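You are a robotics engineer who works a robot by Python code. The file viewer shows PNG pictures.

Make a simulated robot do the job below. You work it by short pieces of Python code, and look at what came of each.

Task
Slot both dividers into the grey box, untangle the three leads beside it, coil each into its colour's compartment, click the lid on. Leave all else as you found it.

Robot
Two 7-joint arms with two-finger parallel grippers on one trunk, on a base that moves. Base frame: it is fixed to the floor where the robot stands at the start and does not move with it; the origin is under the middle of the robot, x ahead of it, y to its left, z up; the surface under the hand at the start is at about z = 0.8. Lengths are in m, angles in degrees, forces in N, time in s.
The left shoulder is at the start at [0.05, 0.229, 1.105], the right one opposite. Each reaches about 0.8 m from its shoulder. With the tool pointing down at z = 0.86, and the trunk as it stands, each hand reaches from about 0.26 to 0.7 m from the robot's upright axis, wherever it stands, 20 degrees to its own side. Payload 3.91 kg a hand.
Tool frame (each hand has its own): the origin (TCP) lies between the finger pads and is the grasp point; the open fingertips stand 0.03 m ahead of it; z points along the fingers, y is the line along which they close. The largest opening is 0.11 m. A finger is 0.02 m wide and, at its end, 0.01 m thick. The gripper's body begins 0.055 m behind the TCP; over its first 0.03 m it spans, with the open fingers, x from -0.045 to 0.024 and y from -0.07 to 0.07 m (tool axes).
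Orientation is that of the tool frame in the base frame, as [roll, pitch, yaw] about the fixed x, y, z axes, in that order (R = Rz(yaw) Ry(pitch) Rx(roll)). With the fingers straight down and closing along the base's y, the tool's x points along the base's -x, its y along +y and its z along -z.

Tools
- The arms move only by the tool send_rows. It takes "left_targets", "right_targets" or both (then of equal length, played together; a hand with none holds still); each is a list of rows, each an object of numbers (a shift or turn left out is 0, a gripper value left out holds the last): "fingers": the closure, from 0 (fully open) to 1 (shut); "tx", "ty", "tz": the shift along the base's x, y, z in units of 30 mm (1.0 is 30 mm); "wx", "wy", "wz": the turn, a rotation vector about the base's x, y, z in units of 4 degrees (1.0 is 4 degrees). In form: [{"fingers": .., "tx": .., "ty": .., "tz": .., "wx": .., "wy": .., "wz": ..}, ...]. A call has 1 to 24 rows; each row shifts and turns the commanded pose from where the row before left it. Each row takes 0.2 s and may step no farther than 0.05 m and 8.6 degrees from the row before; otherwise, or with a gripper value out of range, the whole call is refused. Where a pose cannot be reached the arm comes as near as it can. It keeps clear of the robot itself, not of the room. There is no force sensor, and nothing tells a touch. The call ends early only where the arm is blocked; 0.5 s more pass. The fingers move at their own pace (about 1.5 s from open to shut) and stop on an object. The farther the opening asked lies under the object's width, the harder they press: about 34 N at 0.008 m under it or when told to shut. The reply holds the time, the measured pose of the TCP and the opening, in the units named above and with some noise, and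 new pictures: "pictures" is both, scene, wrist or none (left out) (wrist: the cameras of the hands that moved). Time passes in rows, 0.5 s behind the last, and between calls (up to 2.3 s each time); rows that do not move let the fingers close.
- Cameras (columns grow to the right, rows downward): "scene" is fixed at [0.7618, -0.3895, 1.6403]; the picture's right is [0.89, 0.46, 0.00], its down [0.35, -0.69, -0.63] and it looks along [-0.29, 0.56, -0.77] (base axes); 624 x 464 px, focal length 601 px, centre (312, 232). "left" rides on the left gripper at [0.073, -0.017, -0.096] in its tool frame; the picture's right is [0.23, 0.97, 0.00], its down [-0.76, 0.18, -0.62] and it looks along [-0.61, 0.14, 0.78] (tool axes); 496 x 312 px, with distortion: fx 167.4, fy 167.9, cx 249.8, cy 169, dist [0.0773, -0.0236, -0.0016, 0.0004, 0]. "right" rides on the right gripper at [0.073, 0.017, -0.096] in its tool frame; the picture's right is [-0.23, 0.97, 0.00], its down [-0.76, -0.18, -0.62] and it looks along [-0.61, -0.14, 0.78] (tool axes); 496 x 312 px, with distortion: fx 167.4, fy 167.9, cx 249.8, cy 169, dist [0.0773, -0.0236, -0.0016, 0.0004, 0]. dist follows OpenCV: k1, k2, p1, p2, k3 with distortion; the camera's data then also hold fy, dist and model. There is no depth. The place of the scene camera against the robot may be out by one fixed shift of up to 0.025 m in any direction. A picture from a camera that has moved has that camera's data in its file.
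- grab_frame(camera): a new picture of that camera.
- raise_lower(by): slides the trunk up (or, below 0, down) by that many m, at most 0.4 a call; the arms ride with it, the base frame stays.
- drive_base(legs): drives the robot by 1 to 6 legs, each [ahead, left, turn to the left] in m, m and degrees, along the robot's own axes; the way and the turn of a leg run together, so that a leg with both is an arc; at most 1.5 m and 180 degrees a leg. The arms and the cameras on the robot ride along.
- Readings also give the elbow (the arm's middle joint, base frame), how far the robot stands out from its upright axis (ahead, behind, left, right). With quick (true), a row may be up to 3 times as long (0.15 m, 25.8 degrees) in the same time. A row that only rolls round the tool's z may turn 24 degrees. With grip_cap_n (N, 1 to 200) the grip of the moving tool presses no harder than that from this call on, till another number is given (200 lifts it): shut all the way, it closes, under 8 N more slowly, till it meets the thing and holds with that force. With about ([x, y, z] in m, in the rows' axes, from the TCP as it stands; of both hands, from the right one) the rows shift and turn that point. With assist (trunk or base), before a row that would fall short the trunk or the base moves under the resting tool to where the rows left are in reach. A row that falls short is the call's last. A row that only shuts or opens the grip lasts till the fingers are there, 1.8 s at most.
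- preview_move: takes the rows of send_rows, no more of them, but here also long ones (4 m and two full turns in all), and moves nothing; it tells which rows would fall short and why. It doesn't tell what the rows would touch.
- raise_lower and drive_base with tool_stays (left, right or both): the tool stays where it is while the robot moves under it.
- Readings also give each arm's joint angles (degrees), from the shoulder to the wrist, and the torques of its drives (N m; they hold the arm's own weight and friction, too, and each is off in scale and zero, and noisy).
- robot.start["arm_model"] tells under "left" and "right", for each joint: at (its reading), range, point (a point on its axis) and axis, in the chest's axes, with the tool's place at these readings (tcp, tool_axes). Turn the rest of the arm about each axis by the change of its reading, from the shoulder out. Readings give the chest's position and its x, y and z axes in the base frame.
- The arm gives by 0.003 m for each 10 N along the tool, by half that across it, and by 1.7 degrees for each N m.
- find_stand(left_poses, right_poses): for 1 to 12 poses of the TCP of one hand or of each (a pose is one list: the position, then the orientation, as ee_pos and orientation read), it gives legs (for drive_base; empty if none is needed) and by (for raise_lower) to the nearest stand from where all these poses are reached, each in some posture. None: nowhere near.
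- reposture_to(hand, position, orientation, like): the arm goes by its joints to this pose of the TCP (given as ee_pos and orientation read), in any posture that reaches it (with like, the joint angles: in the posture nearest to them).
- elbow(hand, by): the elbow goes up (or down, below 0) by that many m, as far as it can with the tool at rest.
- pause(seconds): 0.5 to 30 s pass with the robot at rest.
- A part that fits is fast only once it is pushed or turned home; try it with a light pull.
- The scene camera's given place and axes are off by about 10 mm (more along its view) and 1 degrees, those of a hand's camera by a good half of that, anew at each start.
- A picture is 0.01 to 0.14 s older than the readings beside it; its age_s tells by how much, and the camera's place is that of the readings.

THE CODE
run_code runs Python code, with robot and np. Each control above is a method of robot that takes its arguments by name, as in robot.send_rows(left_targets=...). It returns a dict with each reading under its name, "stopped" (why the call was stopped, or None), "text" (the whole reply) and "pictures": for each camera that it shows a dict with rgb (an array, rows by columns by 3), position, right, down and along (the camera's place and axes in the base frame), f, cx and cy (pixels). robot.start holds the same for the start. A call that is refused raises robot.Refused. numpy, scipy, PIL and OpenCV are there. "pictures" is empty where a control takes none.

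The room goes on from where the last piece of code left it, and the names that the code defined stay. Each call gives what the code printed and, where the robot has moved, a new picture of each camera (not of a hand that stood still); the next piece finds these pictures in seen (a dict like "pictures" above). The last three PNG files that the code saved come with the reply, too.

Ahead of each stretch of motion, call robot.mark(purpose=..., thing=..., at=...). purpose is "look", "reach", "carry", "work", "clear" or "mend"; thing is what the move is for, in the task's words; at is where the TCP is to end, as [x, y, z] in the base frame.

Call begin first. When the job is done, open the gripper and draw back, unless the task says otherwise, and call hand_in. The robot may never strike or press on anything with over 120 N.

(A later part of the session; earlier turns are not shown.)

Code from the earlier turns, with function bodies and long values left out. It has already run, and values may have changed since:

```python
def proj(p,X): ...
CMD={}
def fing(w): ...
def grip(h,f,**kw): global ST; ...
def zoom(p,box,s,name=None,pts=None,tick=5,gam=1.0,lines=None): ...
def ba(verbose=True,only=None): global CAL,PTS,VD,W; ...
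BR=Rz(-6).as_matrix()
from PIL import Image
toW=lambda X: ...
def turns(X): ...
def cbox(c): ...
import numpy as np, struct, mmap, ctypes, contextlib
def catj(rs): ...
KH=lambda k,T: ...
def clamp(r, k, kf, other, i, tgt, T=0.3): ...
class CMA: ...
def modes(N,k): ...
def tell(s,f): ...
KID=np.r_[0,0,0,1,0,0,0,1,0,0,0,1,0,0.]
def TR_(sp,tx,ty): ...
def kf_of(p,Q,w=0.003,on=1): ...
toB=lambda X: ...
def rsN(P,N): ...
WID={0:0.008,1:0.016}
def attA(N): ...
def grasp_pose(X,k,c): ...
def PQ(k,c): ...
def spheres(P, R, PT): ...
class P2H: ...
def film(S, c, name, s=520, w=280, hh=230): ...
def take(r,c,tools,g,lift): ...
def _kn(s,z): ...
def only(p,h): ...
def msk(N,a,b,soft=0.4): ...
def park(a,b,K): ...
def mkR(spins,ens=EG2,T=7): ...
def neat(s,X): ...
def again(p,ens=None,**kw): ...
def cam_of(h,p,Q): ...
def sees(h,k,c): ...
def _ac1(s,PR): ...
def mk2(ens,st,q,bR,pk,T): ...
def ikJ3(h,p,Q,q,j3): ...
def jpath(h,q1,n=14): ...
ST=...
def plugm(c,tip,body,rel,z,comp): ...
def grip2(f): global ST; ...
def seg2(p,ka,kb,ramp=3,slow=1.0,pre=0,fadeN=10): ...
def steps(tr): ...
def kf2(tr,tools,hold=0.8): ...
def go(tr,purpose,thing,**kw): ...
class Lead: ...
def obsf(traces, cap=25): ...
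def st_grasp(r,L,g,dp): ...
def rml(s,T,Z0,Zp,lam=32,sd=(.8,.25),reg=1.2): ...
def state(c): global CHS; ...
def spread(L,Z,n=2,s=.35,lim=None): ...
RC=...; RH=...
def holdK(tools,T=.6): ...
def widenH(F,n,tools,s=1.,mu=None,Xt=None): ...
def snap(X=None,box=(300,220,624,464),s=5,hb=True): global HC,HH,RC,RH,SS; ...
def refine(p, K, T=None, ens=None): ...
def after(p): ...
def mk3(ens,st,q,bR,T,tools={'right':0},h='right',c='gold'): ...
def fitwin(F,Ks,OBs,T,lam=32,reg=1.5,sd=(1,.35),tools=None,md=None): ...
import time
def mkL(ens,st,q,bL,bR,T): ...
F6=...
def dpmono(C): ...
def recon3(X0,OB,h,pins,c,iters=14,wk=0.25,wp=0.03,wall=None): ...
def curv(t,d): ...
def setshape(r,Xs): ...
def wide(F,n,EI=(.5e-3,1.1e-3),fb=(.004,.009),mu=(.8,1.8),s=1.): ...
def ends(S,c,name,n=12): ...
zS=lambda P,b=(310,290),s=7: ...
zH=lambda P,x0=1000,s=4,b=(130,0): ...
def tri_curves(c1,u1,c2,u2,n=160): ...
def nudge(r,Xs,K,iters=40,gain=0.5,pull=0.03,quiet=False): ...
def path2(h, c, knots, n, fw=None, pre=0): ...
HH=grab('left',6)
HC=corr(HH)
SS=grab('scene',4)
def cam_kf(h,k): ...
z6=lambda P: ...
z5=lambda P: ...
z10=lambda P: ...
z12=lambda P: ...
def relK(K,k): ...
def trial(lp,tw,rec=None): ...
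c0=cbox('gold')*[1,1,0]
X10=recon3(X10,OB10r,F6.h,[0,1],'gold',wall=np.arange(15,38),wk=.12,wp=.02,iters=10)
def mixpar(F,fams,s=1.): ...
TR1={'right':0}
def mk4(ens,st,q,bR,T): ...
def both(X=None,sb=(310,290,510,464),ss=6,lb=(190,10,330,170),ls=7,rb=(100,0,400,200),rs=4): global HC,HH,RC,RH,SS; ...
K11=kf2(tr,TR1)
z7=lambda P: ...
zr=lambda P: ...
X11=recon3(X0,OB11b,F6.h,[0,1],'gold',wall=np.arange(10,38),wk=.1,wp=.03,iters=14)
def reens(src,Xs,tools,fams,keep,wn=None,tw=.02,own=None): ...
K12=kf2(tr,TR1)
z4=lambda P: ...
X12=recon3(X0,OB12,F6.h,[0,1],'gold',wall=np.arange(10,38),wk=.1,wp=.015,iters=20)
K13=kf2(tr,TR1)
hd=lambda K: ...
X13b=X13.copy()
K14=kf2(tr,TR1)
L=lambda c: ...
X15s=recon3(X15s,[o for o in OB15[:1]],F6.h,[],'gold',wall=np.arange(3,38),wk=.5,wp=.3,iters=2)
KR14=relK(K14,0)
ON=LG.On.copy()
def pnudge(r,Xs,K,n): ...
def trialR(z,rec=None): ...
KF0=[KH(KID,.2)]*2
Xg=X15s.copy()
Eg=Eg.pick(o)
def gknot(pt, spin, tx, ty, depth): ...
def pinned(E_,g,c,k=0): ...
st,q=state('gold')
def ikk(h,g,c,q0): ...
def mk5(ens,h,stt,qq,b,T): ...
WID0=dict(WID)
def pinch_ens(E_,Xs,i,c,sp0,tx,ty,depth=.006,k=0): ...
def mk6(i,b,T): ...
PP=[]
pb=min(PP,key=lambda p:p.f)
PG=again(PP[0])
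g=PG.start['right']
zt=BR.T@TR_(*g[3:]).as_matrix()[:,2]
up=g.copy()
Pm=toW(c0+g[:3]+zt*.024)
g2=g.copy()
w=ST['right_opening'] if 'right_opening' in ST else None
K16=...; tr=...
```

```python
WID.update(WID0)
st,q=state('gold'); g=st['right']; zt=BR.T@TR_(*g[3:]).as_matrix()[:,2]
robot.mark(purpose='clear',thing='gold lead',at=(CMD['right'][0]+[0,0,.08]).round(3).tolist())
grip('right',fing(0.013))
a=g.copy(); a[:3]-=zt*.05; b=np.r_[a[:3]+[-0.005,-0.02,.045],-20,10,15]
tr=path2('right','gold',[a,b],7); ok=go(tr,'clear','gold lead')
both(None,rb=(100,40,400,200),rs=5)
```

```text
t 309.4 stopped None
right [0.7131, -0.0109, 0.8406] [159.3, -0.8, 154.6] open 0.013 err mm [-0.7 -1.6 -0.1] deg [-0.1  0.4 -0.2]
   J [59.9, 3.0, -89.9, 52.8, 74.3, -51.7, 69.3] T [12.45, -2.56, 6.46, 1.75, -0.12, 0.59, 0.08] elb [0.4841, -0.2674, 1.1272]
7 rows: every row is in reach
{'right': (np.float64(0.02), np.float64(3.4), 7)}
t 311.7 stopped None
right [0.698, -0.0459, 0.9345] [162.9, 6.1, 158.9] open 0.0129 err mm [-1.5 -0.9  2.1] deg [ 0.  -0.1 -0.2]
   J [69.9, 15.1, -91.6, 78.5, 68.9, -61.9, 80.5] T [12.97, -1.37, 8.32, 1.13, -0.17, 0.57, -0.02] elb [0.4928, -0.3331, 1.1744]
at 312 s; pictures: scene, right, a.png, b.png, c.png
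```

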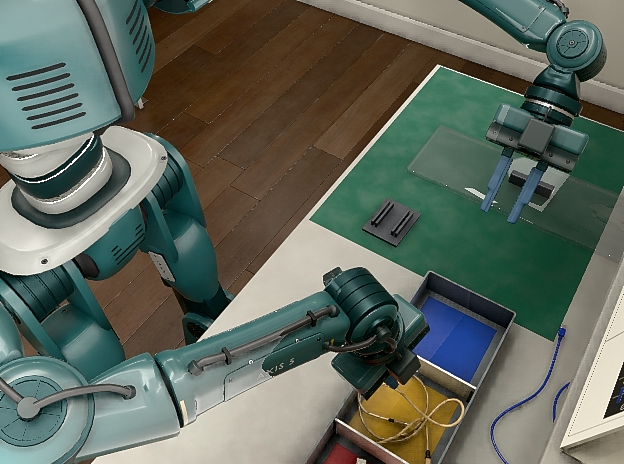

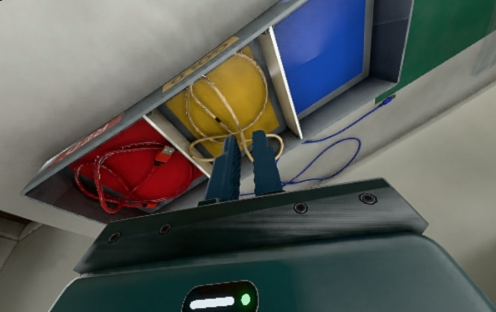

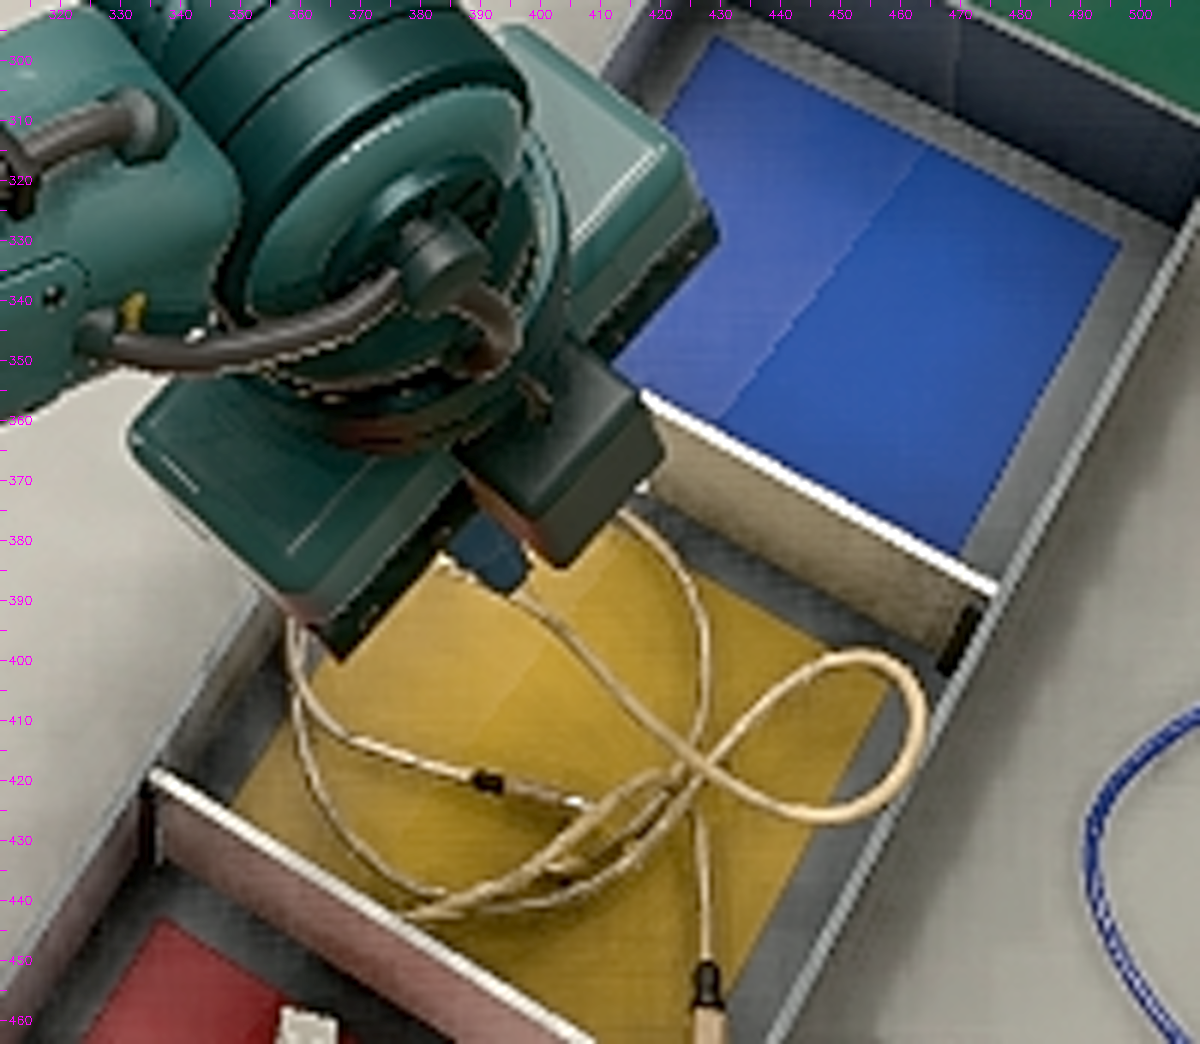

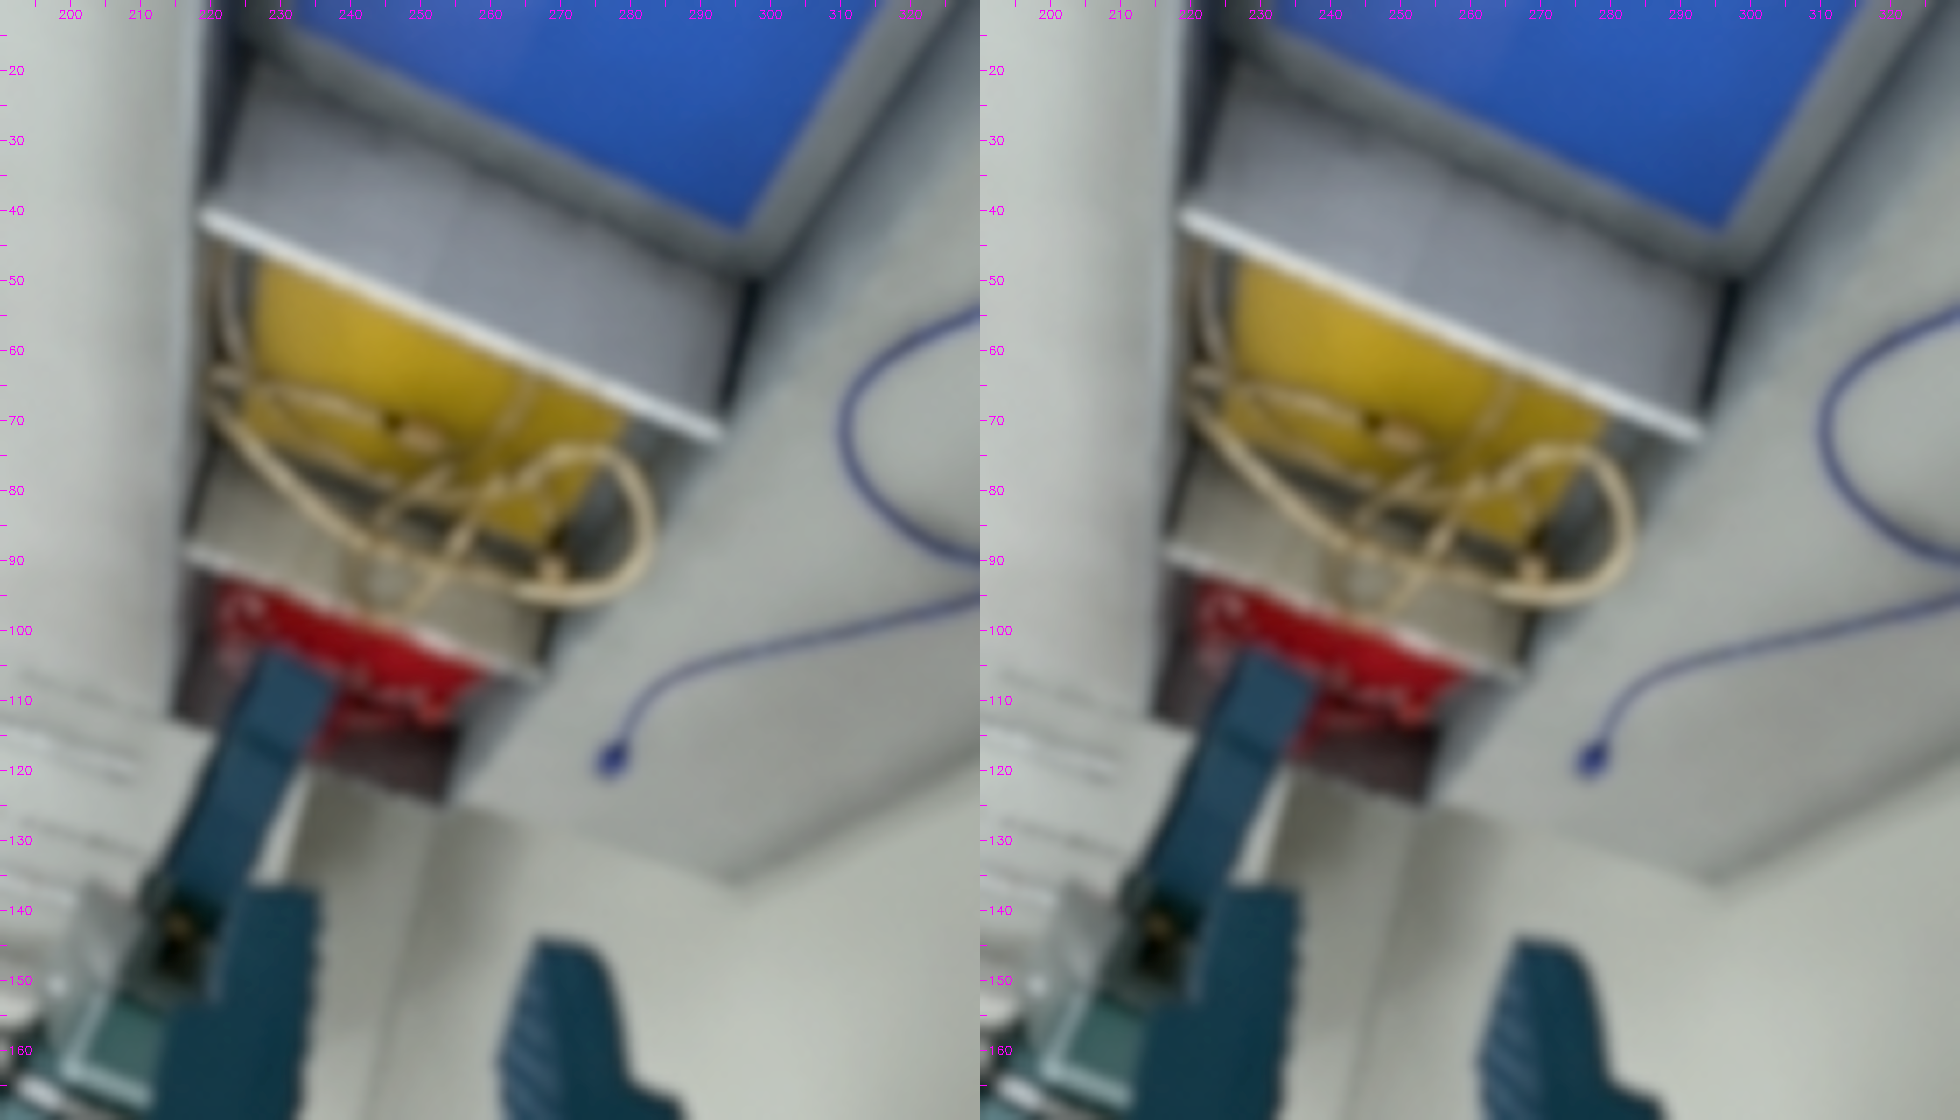

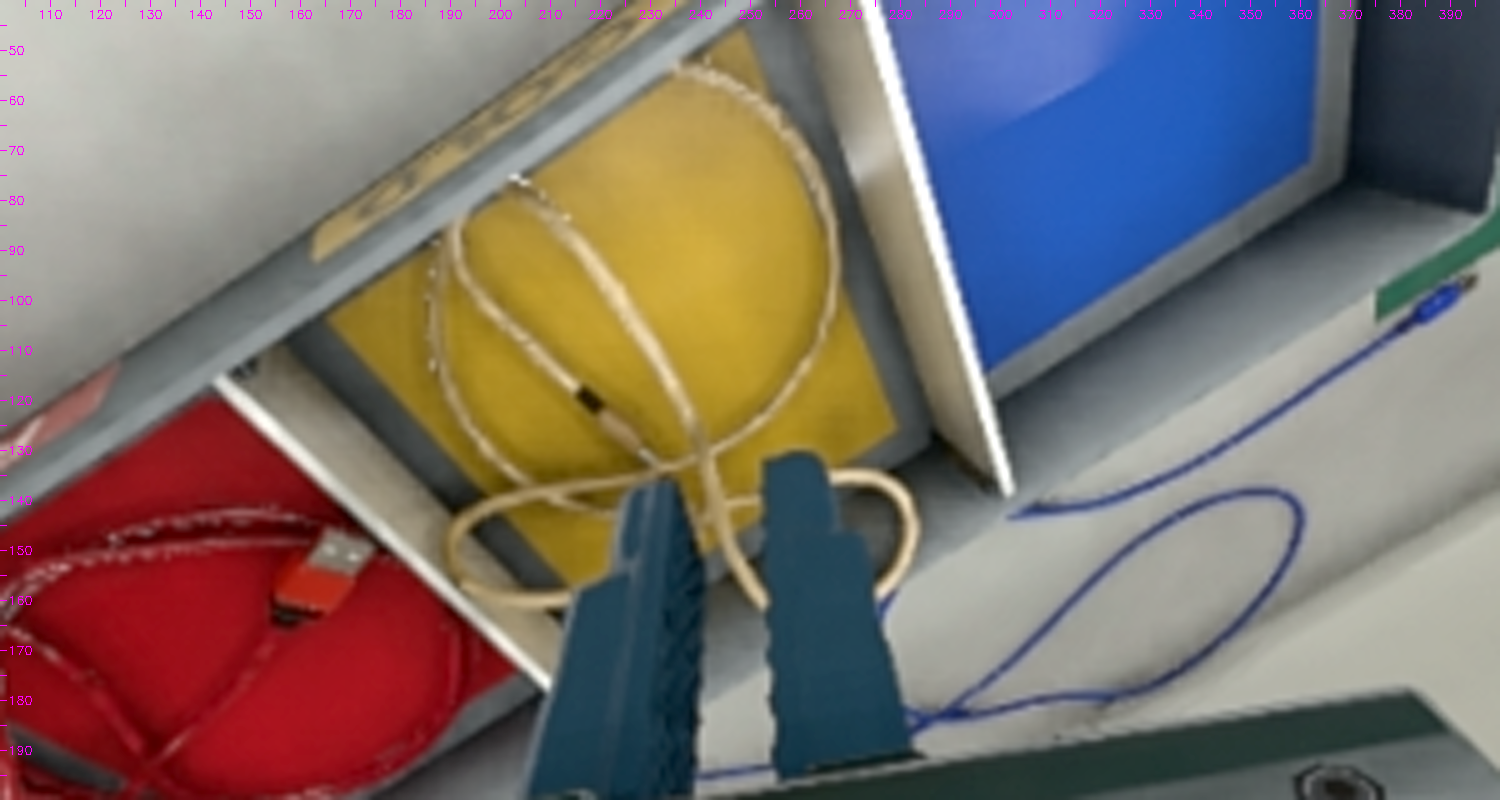

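```python
z5b=lambda P:zH(P,0,5,(100,40))
OB17=[(W['S'],z6([(592,806),(530,790),(488,782),(420,762),(350,737),(305,690),(293,630),(445,565),(530,602),(600,670),(690,755),(770,805),(835,818),(890,790),(918,725),(905,675),(860,655),(800,675),(745,725),(700,785),(650,850),(590,890),(520,906)]),(0,19),1),
      (HC,z7([(440,438),(395,423),(320,395),(250,378),(215,378),(215,410),(270,470),(340,535),(420,570),(500,588),(575,595),(630,575),(648,530),(625,475),(580,450),(540,465),(500,490)]),(0,16),1),
      (RC,z5b([(655,465),(620,432),(588,400),(530,345),(470,280),(457,230),(480,195),(520,185),(570,230),(630,320),(690,420),(712,500),(730,560),(765,605),(880,595),(912,530),(895,488),(840,477),(750,500),(610,515),(530,482),(460,410),(435,330),(440,245)]),(0,22),1),
      (RC,z5b([(690,68),(770,115),(825,210),(833,300),(795,385),(720,448),(620,480),(520,495),(465,520),(455,560),(490,595),(570,600)]),(20,34),1),(HC,z7([(440,470),(390,505),(355,550),(355,590),(385,612),(425,590),(465,520)]),(27,34),.7)]
X0=X15s.copy(); X0[:15]=np.array([[0.005,-0.005,.807],[-0.02,-0.008,.807],[-0.044,-0.008,.81],[-0.063,0.002,.82],[-0.06,0.018,.836],[-0.038,0.018,.846],[-0.014,0.01,.853],[0.009,0.0,.856],[0.033,-0.008,.857],[0.056,-0.005,.853],[0.067,0.014,.842],[0.062,0.034,.83],[0.045,0.035,.82],[0.035,0.014,.818],[0.031,-0.008,.82]])+c0
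X17=recon3(X0,OB17,F6.h,[],'gold',wall=None,wk=.08,wp=.012,iters=16); print(obsf(OB17)(X17[None]),np.c_[np.arange(38),X17-c0].round(3)[[*range(0,18),*range(29,35)]])
def nwind(X,cen): L=X[:,:2]-cen; a=np.unwrap(np.arctan2(L[:,1],L[:,0])); return (a[-1]-a[0])/2/np.pi
print('turning',turns(X17[None]),'wind centre',nwind(X17,c0[:2]),'centroid',nwind(X17,X17[:,:2].mean(0)),X17[:,:2].mean(0)-c0[:2])
L=lambda c:[proj(c,toW(X17))]
Image.fromarray(np.hstack([zoom(SS,(340,350,490,464),6,gam=.8,lines=L(W['S'])),np.pad(zoom(HH,(205,25,300,120),7,gam=.8,lines=L(HC)),((0,19),(0,0),(0,0)))])).save('a.png')
```

```text
[2.04] [[ 0.     0.008 -0.013  0.813]
 [ 1.    -0.016 -0.019  0.808]
 [ 2.    -0.041 -0.024  0.806]
 [ 3.    -0.064 -0.017  0.817]
 [ 4.    -0.063 -0.002  0.837]
 [ 5.    -0.043  0.002  0.852]
 [ 6.    -0.019  0.001  0.861]
 [ 7.     0.006 -0.004  0.86 ]
 [ 8.     0.031 -0.008  0.855]
 [ 9.     0.056 -0.004  0.85 ]
 [10.     0.07   0.017  0.848]
 [11.     0.06   0.04   0.846]
 [12.     0.041  0.04   0.828]
 [13.     0.036  0.015  0.827]
 [14.     0.029 -0.008  0.817]
 [15.     0.024 -0.031  0.826]
 [16.     0.009 -0.038  0.807]
 [17.    -0.013 -0.05   0.813]
 [29.     0.002 -0.043  0.81 ]
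 [30.    -0.009 -0.062  0.823]
 [31.    -0.001 -0.062  0.847]
 [32.     0.012 -0.041  0.85 ]
 [33.     0.017 -0.019  0.838]
 [34.     0.029 -0.004  0.821]]
turning [-0.623] wind centre -0.8760831641677307 centroid -1.8985652672247944 [ 0.002 -0.006]
at 312 s; pictures: a.png
```

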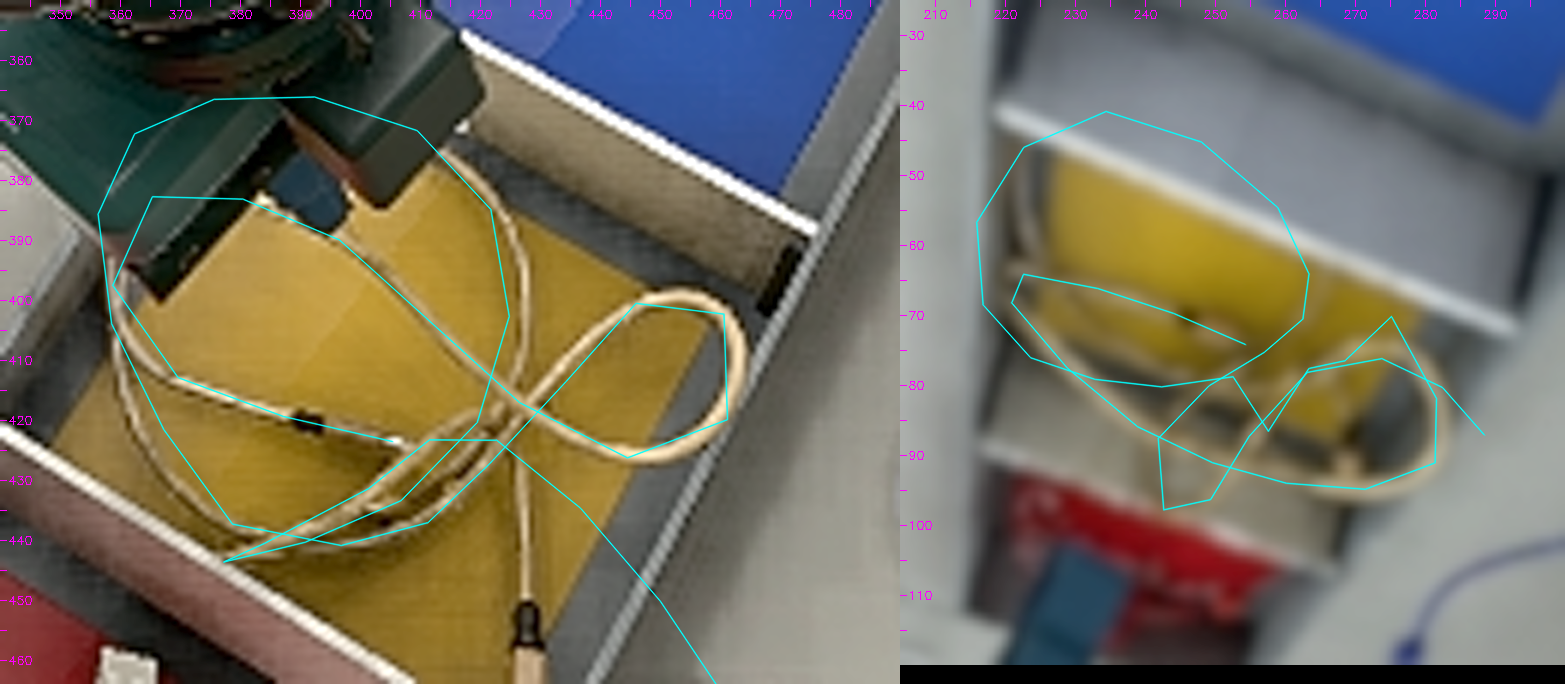

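```python
X17[13:]=X15s[13:]; X17[13:15,2]=[.82,.818]; X17[10,0]=c0[0]+.0665
X17=recon3(X17,OB17[:1],F6.h,[],'gold',wall=np.arange(0,38),wk=.5,wp=.3,iters=2)
X15g=Xg; K16p=[K16[0].copy(),K16[1]]; K16p[0][:,12]=.004; WID[0]=.004; KR16=relK(K16p,0); WID[0]=.008; KR16[0][:,12]=np.interp(range(26),[0,4],[.004,.013])
PM=np.array([.7e-3,.008,.004,1e-3,.02,.7,1.0,1.0,9]); PS=np.array([.8,.9,.7,.8,1.2,.45,.2,.9,.5])
def trialG(z,rec=None):
    n=len(z); v=PM*np.exp(PS*z[:,:9]); r=F6.pick(np.zeros(n,int)); par=r.par.copy(); par[:,[0,1,2,3,4,8]]=v[:,:6]; par[:,11]=v[:,7]; par[:,10]=v[:,8]; par[:,2]=np.minimum(par[:,2],.0105); par[:,0]=np.minimum(par[:,0],.003); par[:,3]=np.minimum(par[:,3],.005); r.setpar(par); r.n('off')[:,-2:]=0.2; r.free(1); setshape(r,X10)
    O=curv(r.n('t')[:,:37].astype(float),r.n('d')[:,:37].astype(float)); r.n('O0')[:,:36]=O; r.n('Oi')[:]=ON*v[:,6,None,None]; r.n('Oi')[:,17:36]=O[:,17:]; md=modes(37,12)[:6]; r.n('Oi')[:,:36,0]+=.07*z[:,10:16]@md; r.n('Oi')[:,:36,1]+=.05*z[:,16:22]@md; r.n('Oi')[:,:18,2]+=.03*z[:,9:10]; e=[]
    sc=lambda Xe:(lambda d:d[:,:14].mean(1)+.3*d[:,14:30].mean(1))(np.linalg.norm(r.X-Xe,axis=-1)*1e3)/1.3
    for Xs,K,Xe in ((X10,K11,X11),(X11,K12,X12),(X12,K13,X13b),(X13b,K14,None)):
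        pnudge(r,Xs,hd(K),3); r.run(*K)
        if Xe is not None: e.append(sc(Xe)*.5)
    r.free(0); r.run(*KR14); e.append(sc(X15s))
    if rec is not None: rec.append(r.X.copy())
    pnudge(r,X15g,KF0,3); setshape(r,X15g); clamp(r,0,K16p[0][0],KID,np.full(n,7),lambda p,t,d:(p*[1,0,1],t,None),0.05); r.run(*K16p)
    if rec is not None: rec.append(r.X.copy())
    r.free(0); r.run(*KR16); e.append(sc(X17))
    if rec is not None: rec.append(r.X.copy())
    pnudge(r,X17,KF0,3); r.run(KH(KID,.6),KH(KID,.6)); e.append(sc(X17))
    return r,np.nan_to_num(np.array(e).T,nan=99)
t0=time.time(); Es=[CMA(np.zeros(22),1,48) for _ in range(3)]; Es[1].m[[0,1,2,3]]=[.5,-1,1.2,0]; Es[2].m[[0,1,3]]=[-1.2,-1.2,-1]; keep=[]; T_=170
while time.time()-t0<T_:
    for e in Es: e.sig*=np.interp(time.time()-t0,[0,T_],(1.1,.45))/e.sd.mean()
    z=np.vstack([e.ask() for e in Es]); r,e=trialG(z); f=e.sum(1)+3*(z**2).mean(1)
    for m in range(3): tell(Es[m],f[m*48:m*48+48])
    for j in np.argsort(f)[:8]: keep.append((f[j],e[j],z[j],r.pick([j]),j//48))
keep.sort(key=lambda a:a[0]); FH=catj([k[3] for k in keep[:24]]); ZH=np.array([k[2] for k in keep[:24]]); print(Es[0].it)
for k in keep[:14]: print(k[4],k[1].round(1),(PM*np.exp(PS*k[2][:9])*[1e3,1e3,1e3,1e3,1e3,1,1,1,1]).round(2),k[2][9].round(1))
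for m in range(3): print(m,(PM*np.exp(PS*Es[m].m[:9])*[1e3,1e3,1e3,1e3,1e3,1,1,1,1]).round(2),min(k[0] for k in keep if k[4]==m) if any(k[4]==m for k in keep) else None)
rec=[]; trialG(ZH[:3],rec); film(np.concatenate([np.array(rec),np.array([X15s,X15s,X17])[:,None]],1),'gold','a.png')
```

```text
24
0 [ 9.   3.6  6.2 17.9 22.3  6. ] [  1.33  30.32   6.46   2.53 124.02   0.32   1.     1.99  16.1 ] -2.4
0 [ 8.1  4.4  6.7 22.3 16.5  6.5] [ 2.   59.61  5.63  2.19 98.14  0.4   0.9   2.79 12.25] -2.1
2 [ 7.9  3.9  7.9 19.  23.5  2.9] [  0.89  36.01   5.46   0.42 229.57   0.17   1.28   0.59   7.81] -0.6
2 [ 8.3  3.9  8.1 16.6 23.4  5.8] [  1.22  41.12   6.15   0.54 192.57   0.27   1.01   0.62   5.51] -0.6
1 [ 9.9  3.6  9.3 13.7 24.9  4.9] [  0.6   40.3    6.2    1.07 198.04   0.41   0.89   1.12  21.88] -0.5
0 [ 8.3  3.4  6.5 17.1 23.8  5.8] [  1.56  42.69   6.63   2.22 130.92   0.26   1.07   3.85  10.18] -2.7
0 [ 8.5  3.4  7.  17.3 24.5  5.6] [ 1.82 47.13  6.89  2.83 68.35  0.34  0.89  3.56 12.43] -1.5
0 [ 7.9  3.3  5.9 17.2 24.6  6.2] [ 2.12 51.56  6.35  3.7  73.86  0.3   0.93  7.03 19.84] -1.6
2 [ 8.9  3.3  6.7 19.7 25.4  3.8] [  0.89  29.31   5.6    0.44 153.03   0.34   0.9    0.76   7.32] -0.3
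0 [ 9.3  3.6  5.9 16.5 23.3  5.6] [  1.99  43.44   9.41   3.41 180.17   0.26   0.88   5.76  12.26] -1.9
0 [ 8.9  3.5  6.5 16.5 25.4  4.4] [  1.94  50.96  11.1    2.95 113.3    0.37   0.95   5.68  17.28] -1.6
0 [ 9.   4.   7.  17.8 22.1  5.6] [  1.94  48.72   8.75   3.24 239.67   0.27   1.04   3.89  13.98] -2.4
0 [ 8.5  3.6  6.7 16.7 24.4  5.6] [ 1.99 54.07  8.22  3.21 88.58  0.38  0.78  4.73 11.52] -2.2
0 [ 8.9  4.1  7.4 16.8 21.8  5.4] [  1.97  53.68  10.39   2.33 557.47   0.16   0.86  12.07   7.2 ] -1.5
0 [ 1.89 48.5   7.17  2.86 88.43  0.33  0.89  4.58 15.18] 68.24280921606396
1 [  0.89  37.2    4.84   0.99 186.44   0.37   0.93   0.64  15.87] 69.37047675576135
2 [  0.8   31.34   4.84   0.59 166.6    0.25   1.14   0.61   6.34] 68.79457812912665
at 312 s; pictures: a.png
```

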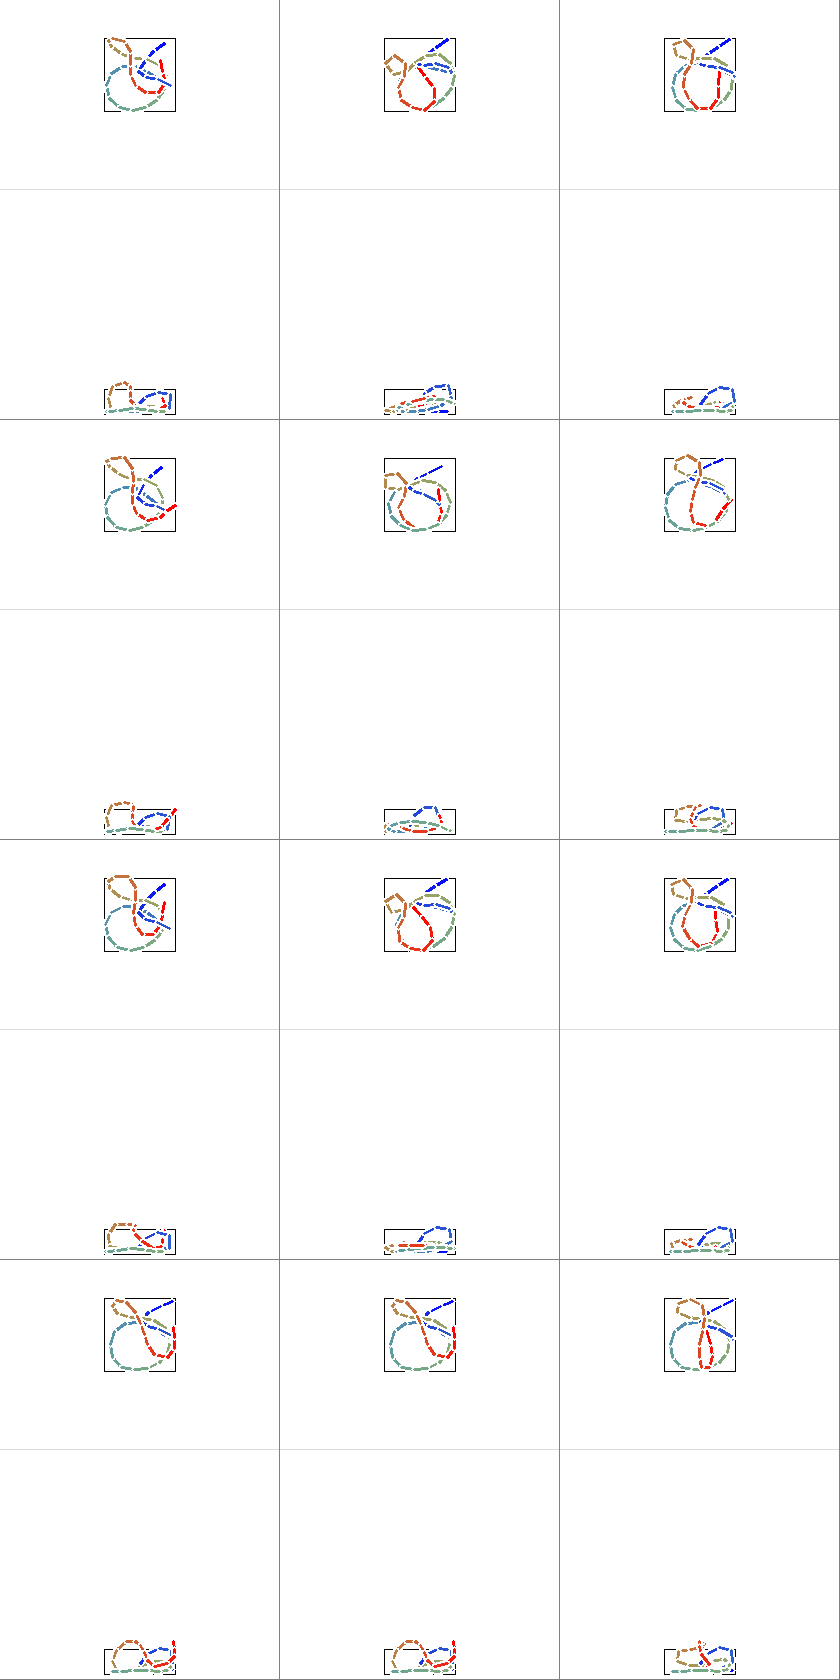

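```python
tr=path2('right','gold',[[0.0,-0.003,0.925,-60,5,11],[0.009,-0.003,0.90,-90,0,8]],12,fw=[0.05,0.066]); ok=go(tr,'mend','gold lead: press its arch below the rim')
both(None,rb=(100,20,400,200),rs=5)
R_=CMD['right'][1].as_matrix(); pts=[toW(c0+[u,v,z]) for u,v,z in ((0.047,-.006,.852),(-0.029,.002,.858))]
Image.fromarray(zoom(RH,(100,20,400,200),5,gam=.8,pts=[proj(RC,p[None])[0] for p in pts])).save('c.png'); print([ (toB(CMD['right'][0]+R_@[0,s*.038,.03])-c0).round(3) for s in (-1,1)])
```

```text
12 rows: every row is in reach
{'right': (np.float64(0.007), np.float64(9.3), 12)}
t 314.7 stopped None
right [0.7346, -0.0448, 0.9018] [179.3, -8.1, 89.7] open 0.0658 err mm [-0.7 -0.9  1.8] deg [ 0.1  0.1 -0.3]
   J [66.0, -0.2, -83.0, 46.6, 73.5, -72.8, 130.5] T [14.09, -1.86, 5.57, 1.71, -0.12, 0.4, 0.03] elb [0.5016, -0.2502, 1.1565]
[array([-0.029, -0.003,  0.87 ]), array([0.047, 0.005, 0.871])]
at 315 s; pictures: scene, right, a.png, b.png, c.png
```

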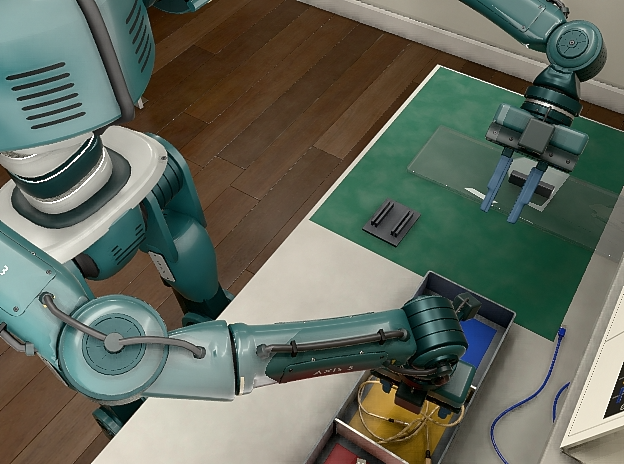

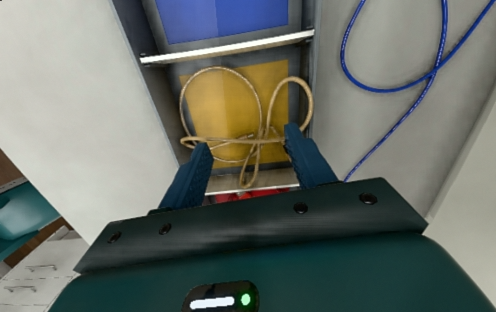

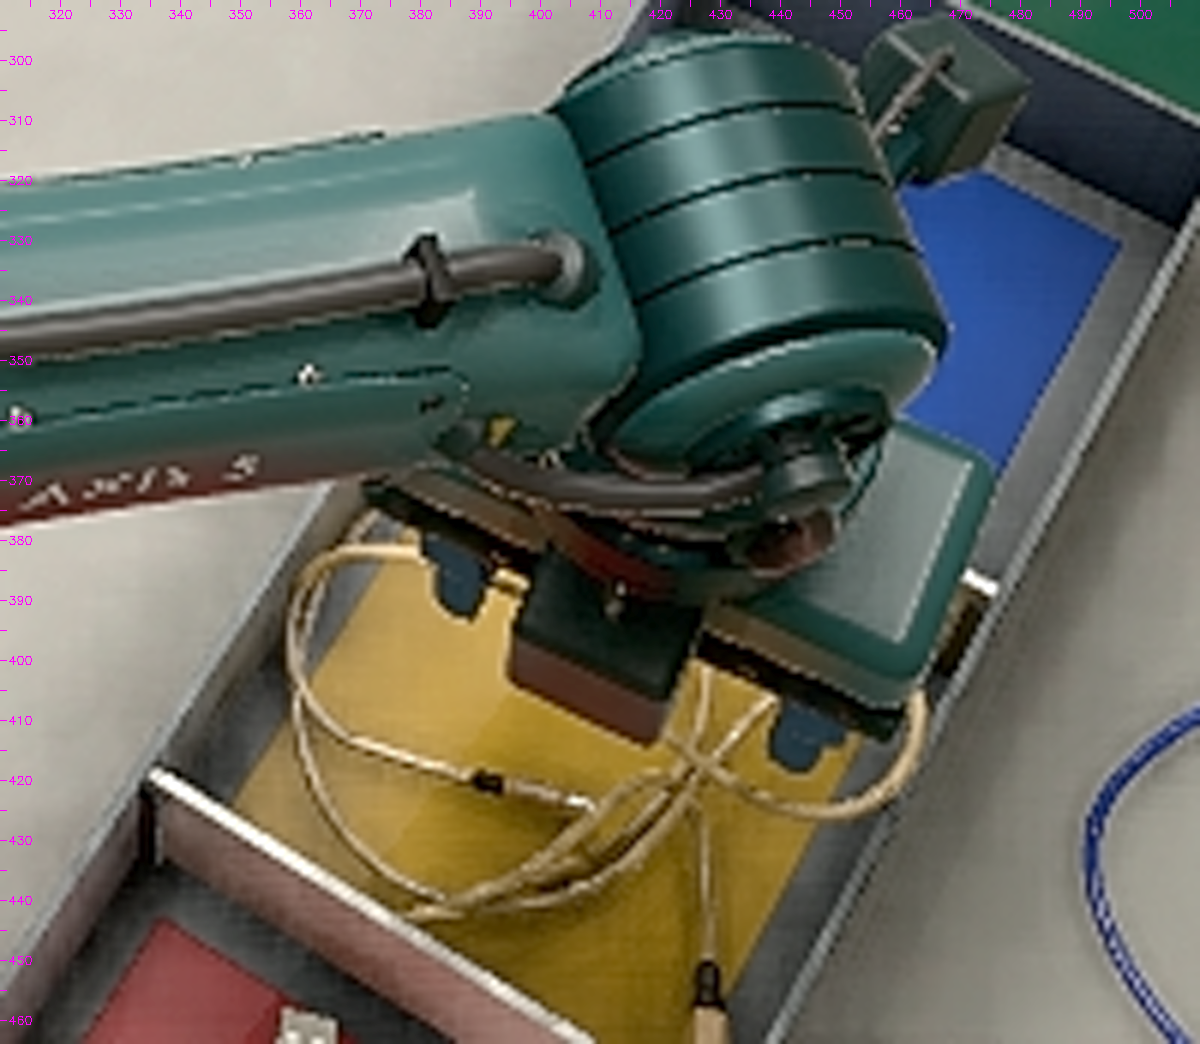

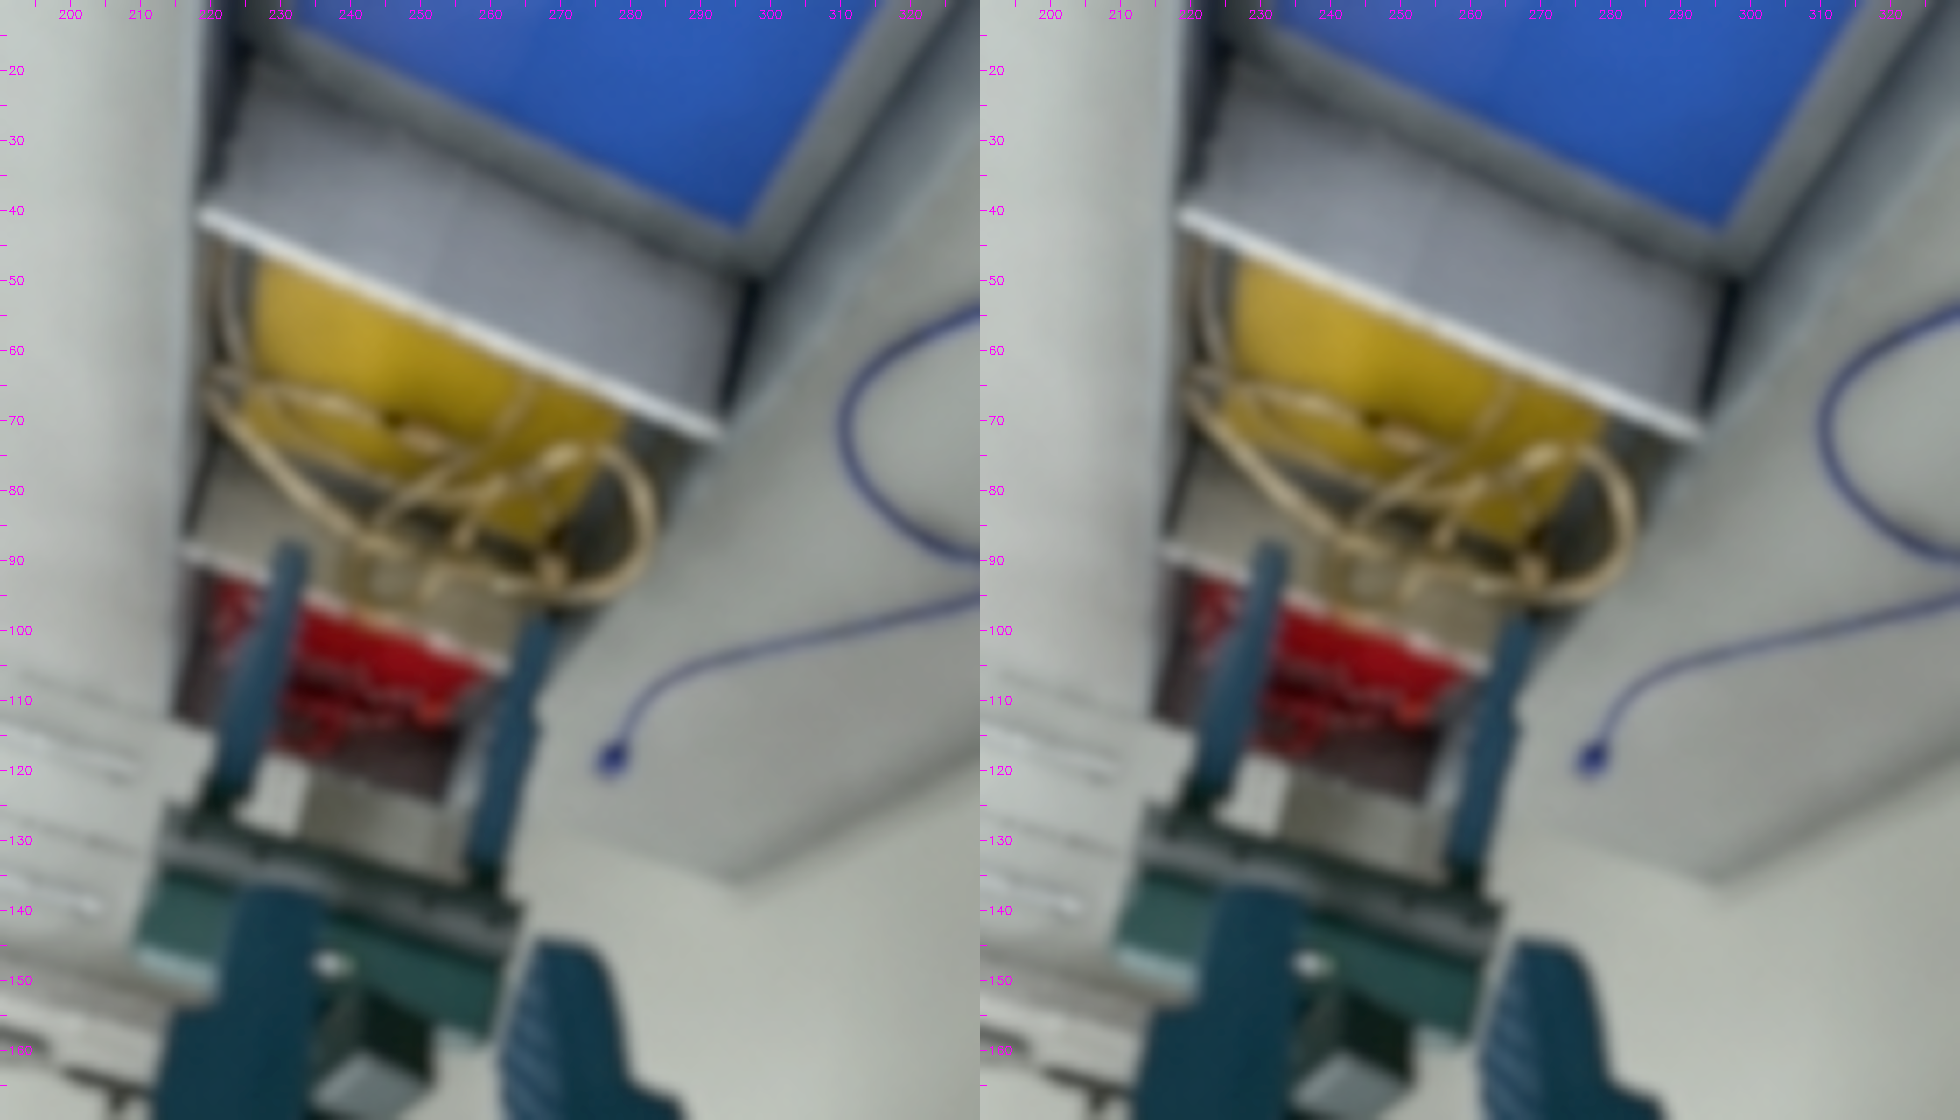

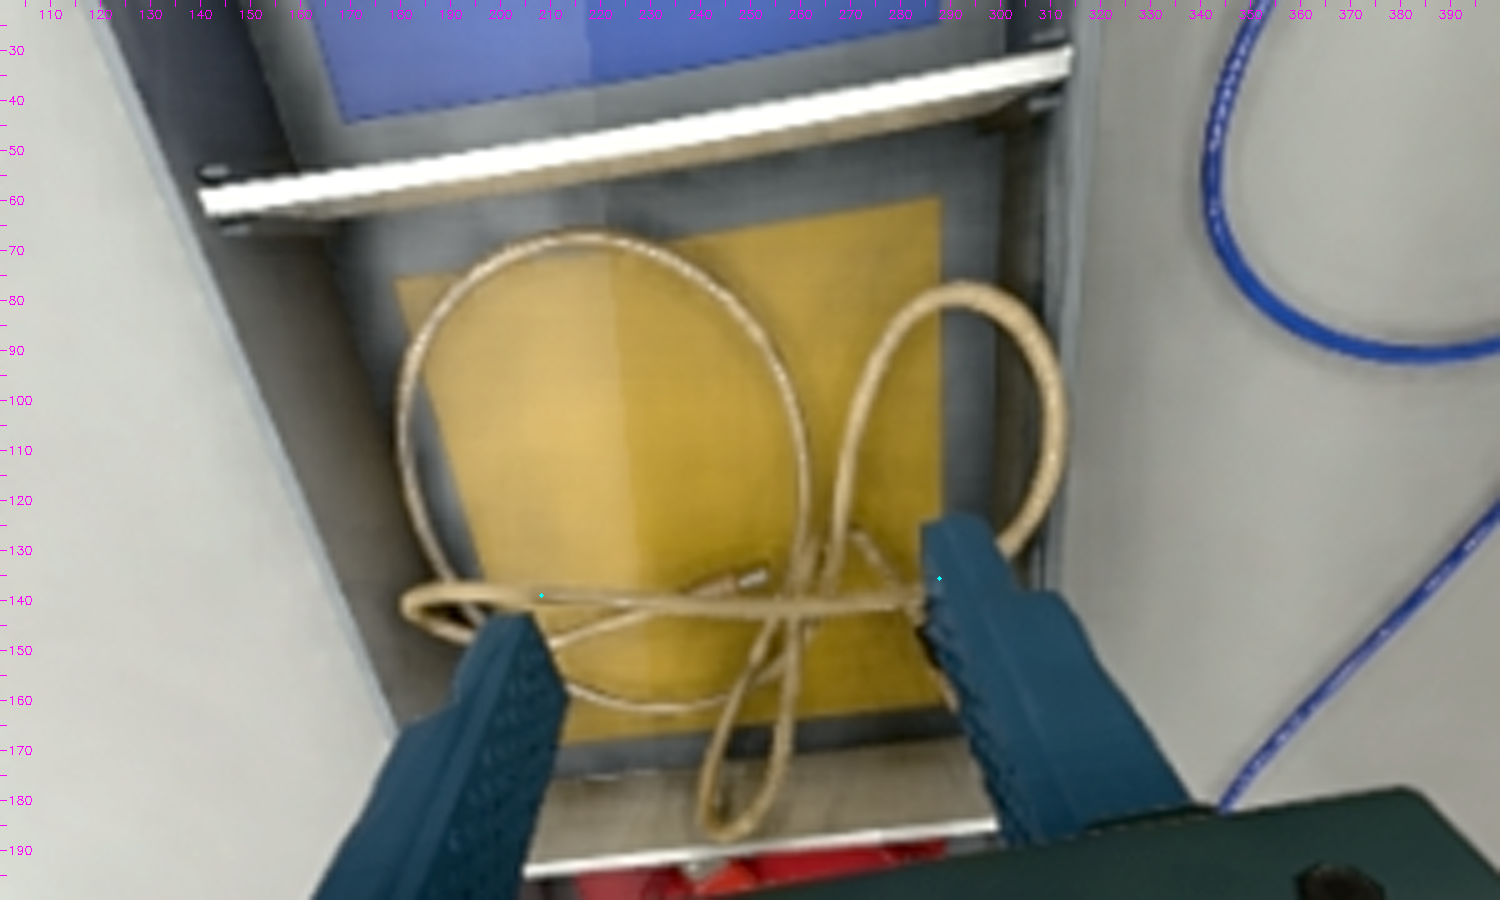

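```python
tr=path2('right','gold',[[0.009,-0.005,0.888,-101,0,8],[0.008,-0.002,0.866,-107,0,8],[0.008,0.004,0.845,-113,0,8]],10); ok=go(tr,'mend','gold lead: press its arch below the rim')
both(None,rb=(100,20,400,200),rs=4); A1=zoom(RH,(100,20,400,200),4,gam=.8); S1=zoom(SS,(330,340,500,464),5,gam=.8)
if ok:
    tr=path2('right','gold',[[0.008,0.002,0.875,-112,0,8],[0.008,-0.006,0.915,-108,0,8]],7); ok=go(tr,'clear','gold lead')
    both(None,rb=(100,20,400,200),rs=5); Image.fromarray(np.vstack([A1,zoom(RH,(100,20,400,200),4,gam=.8)])).save('c.png'); Image.fromarray(np.hstack([S1,zoom(SS,(330,340,500,464),5,gam=.8)])).save('a.png')
```

```text
10 rows: every row is in reach
{'right': (np.float64(0.01), np.float64(4.1), 10)}
t 317.0 stopped None
right [0.7345, -0.0381, 0.8468] [-177.7, -8.0, 66.6] open 0.0658 err mm [-0.6 -1.2  1.8] deg [ 0.3 -0.2 -0.2]
   J [61.6, -7.4, -83.3, 31.5, 72.6, -66.1, 146.0] T [12.75, -3.09, 3.06, 1.72, -0.27, 0.28, 0.18] elb [0.492, -0.2129, 1.1395]
7 rows: every row is in reach
{'right': (np.float64(0.017), np.float64(1.6), 7)}
t 318.9 stopped None
right [0.734, -0.0472, 0.9151] [-178.3, -7.9, 71.5] open 0.0658 err mm [-0.  -0.4  0.1] deg [ 0.1  0.  -0.4]
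   J [67.5, 1.6, -83.5, 50.3, 74.4, -74.0, 150.4] T [13.45, -2.54, 6.12, 1.43, -0.13, 0.3, 0.12] elb [0.5048, -0.2637, 1.1615]
at 319 s; pictures: scene, right, b.png, c.png, a.png
```

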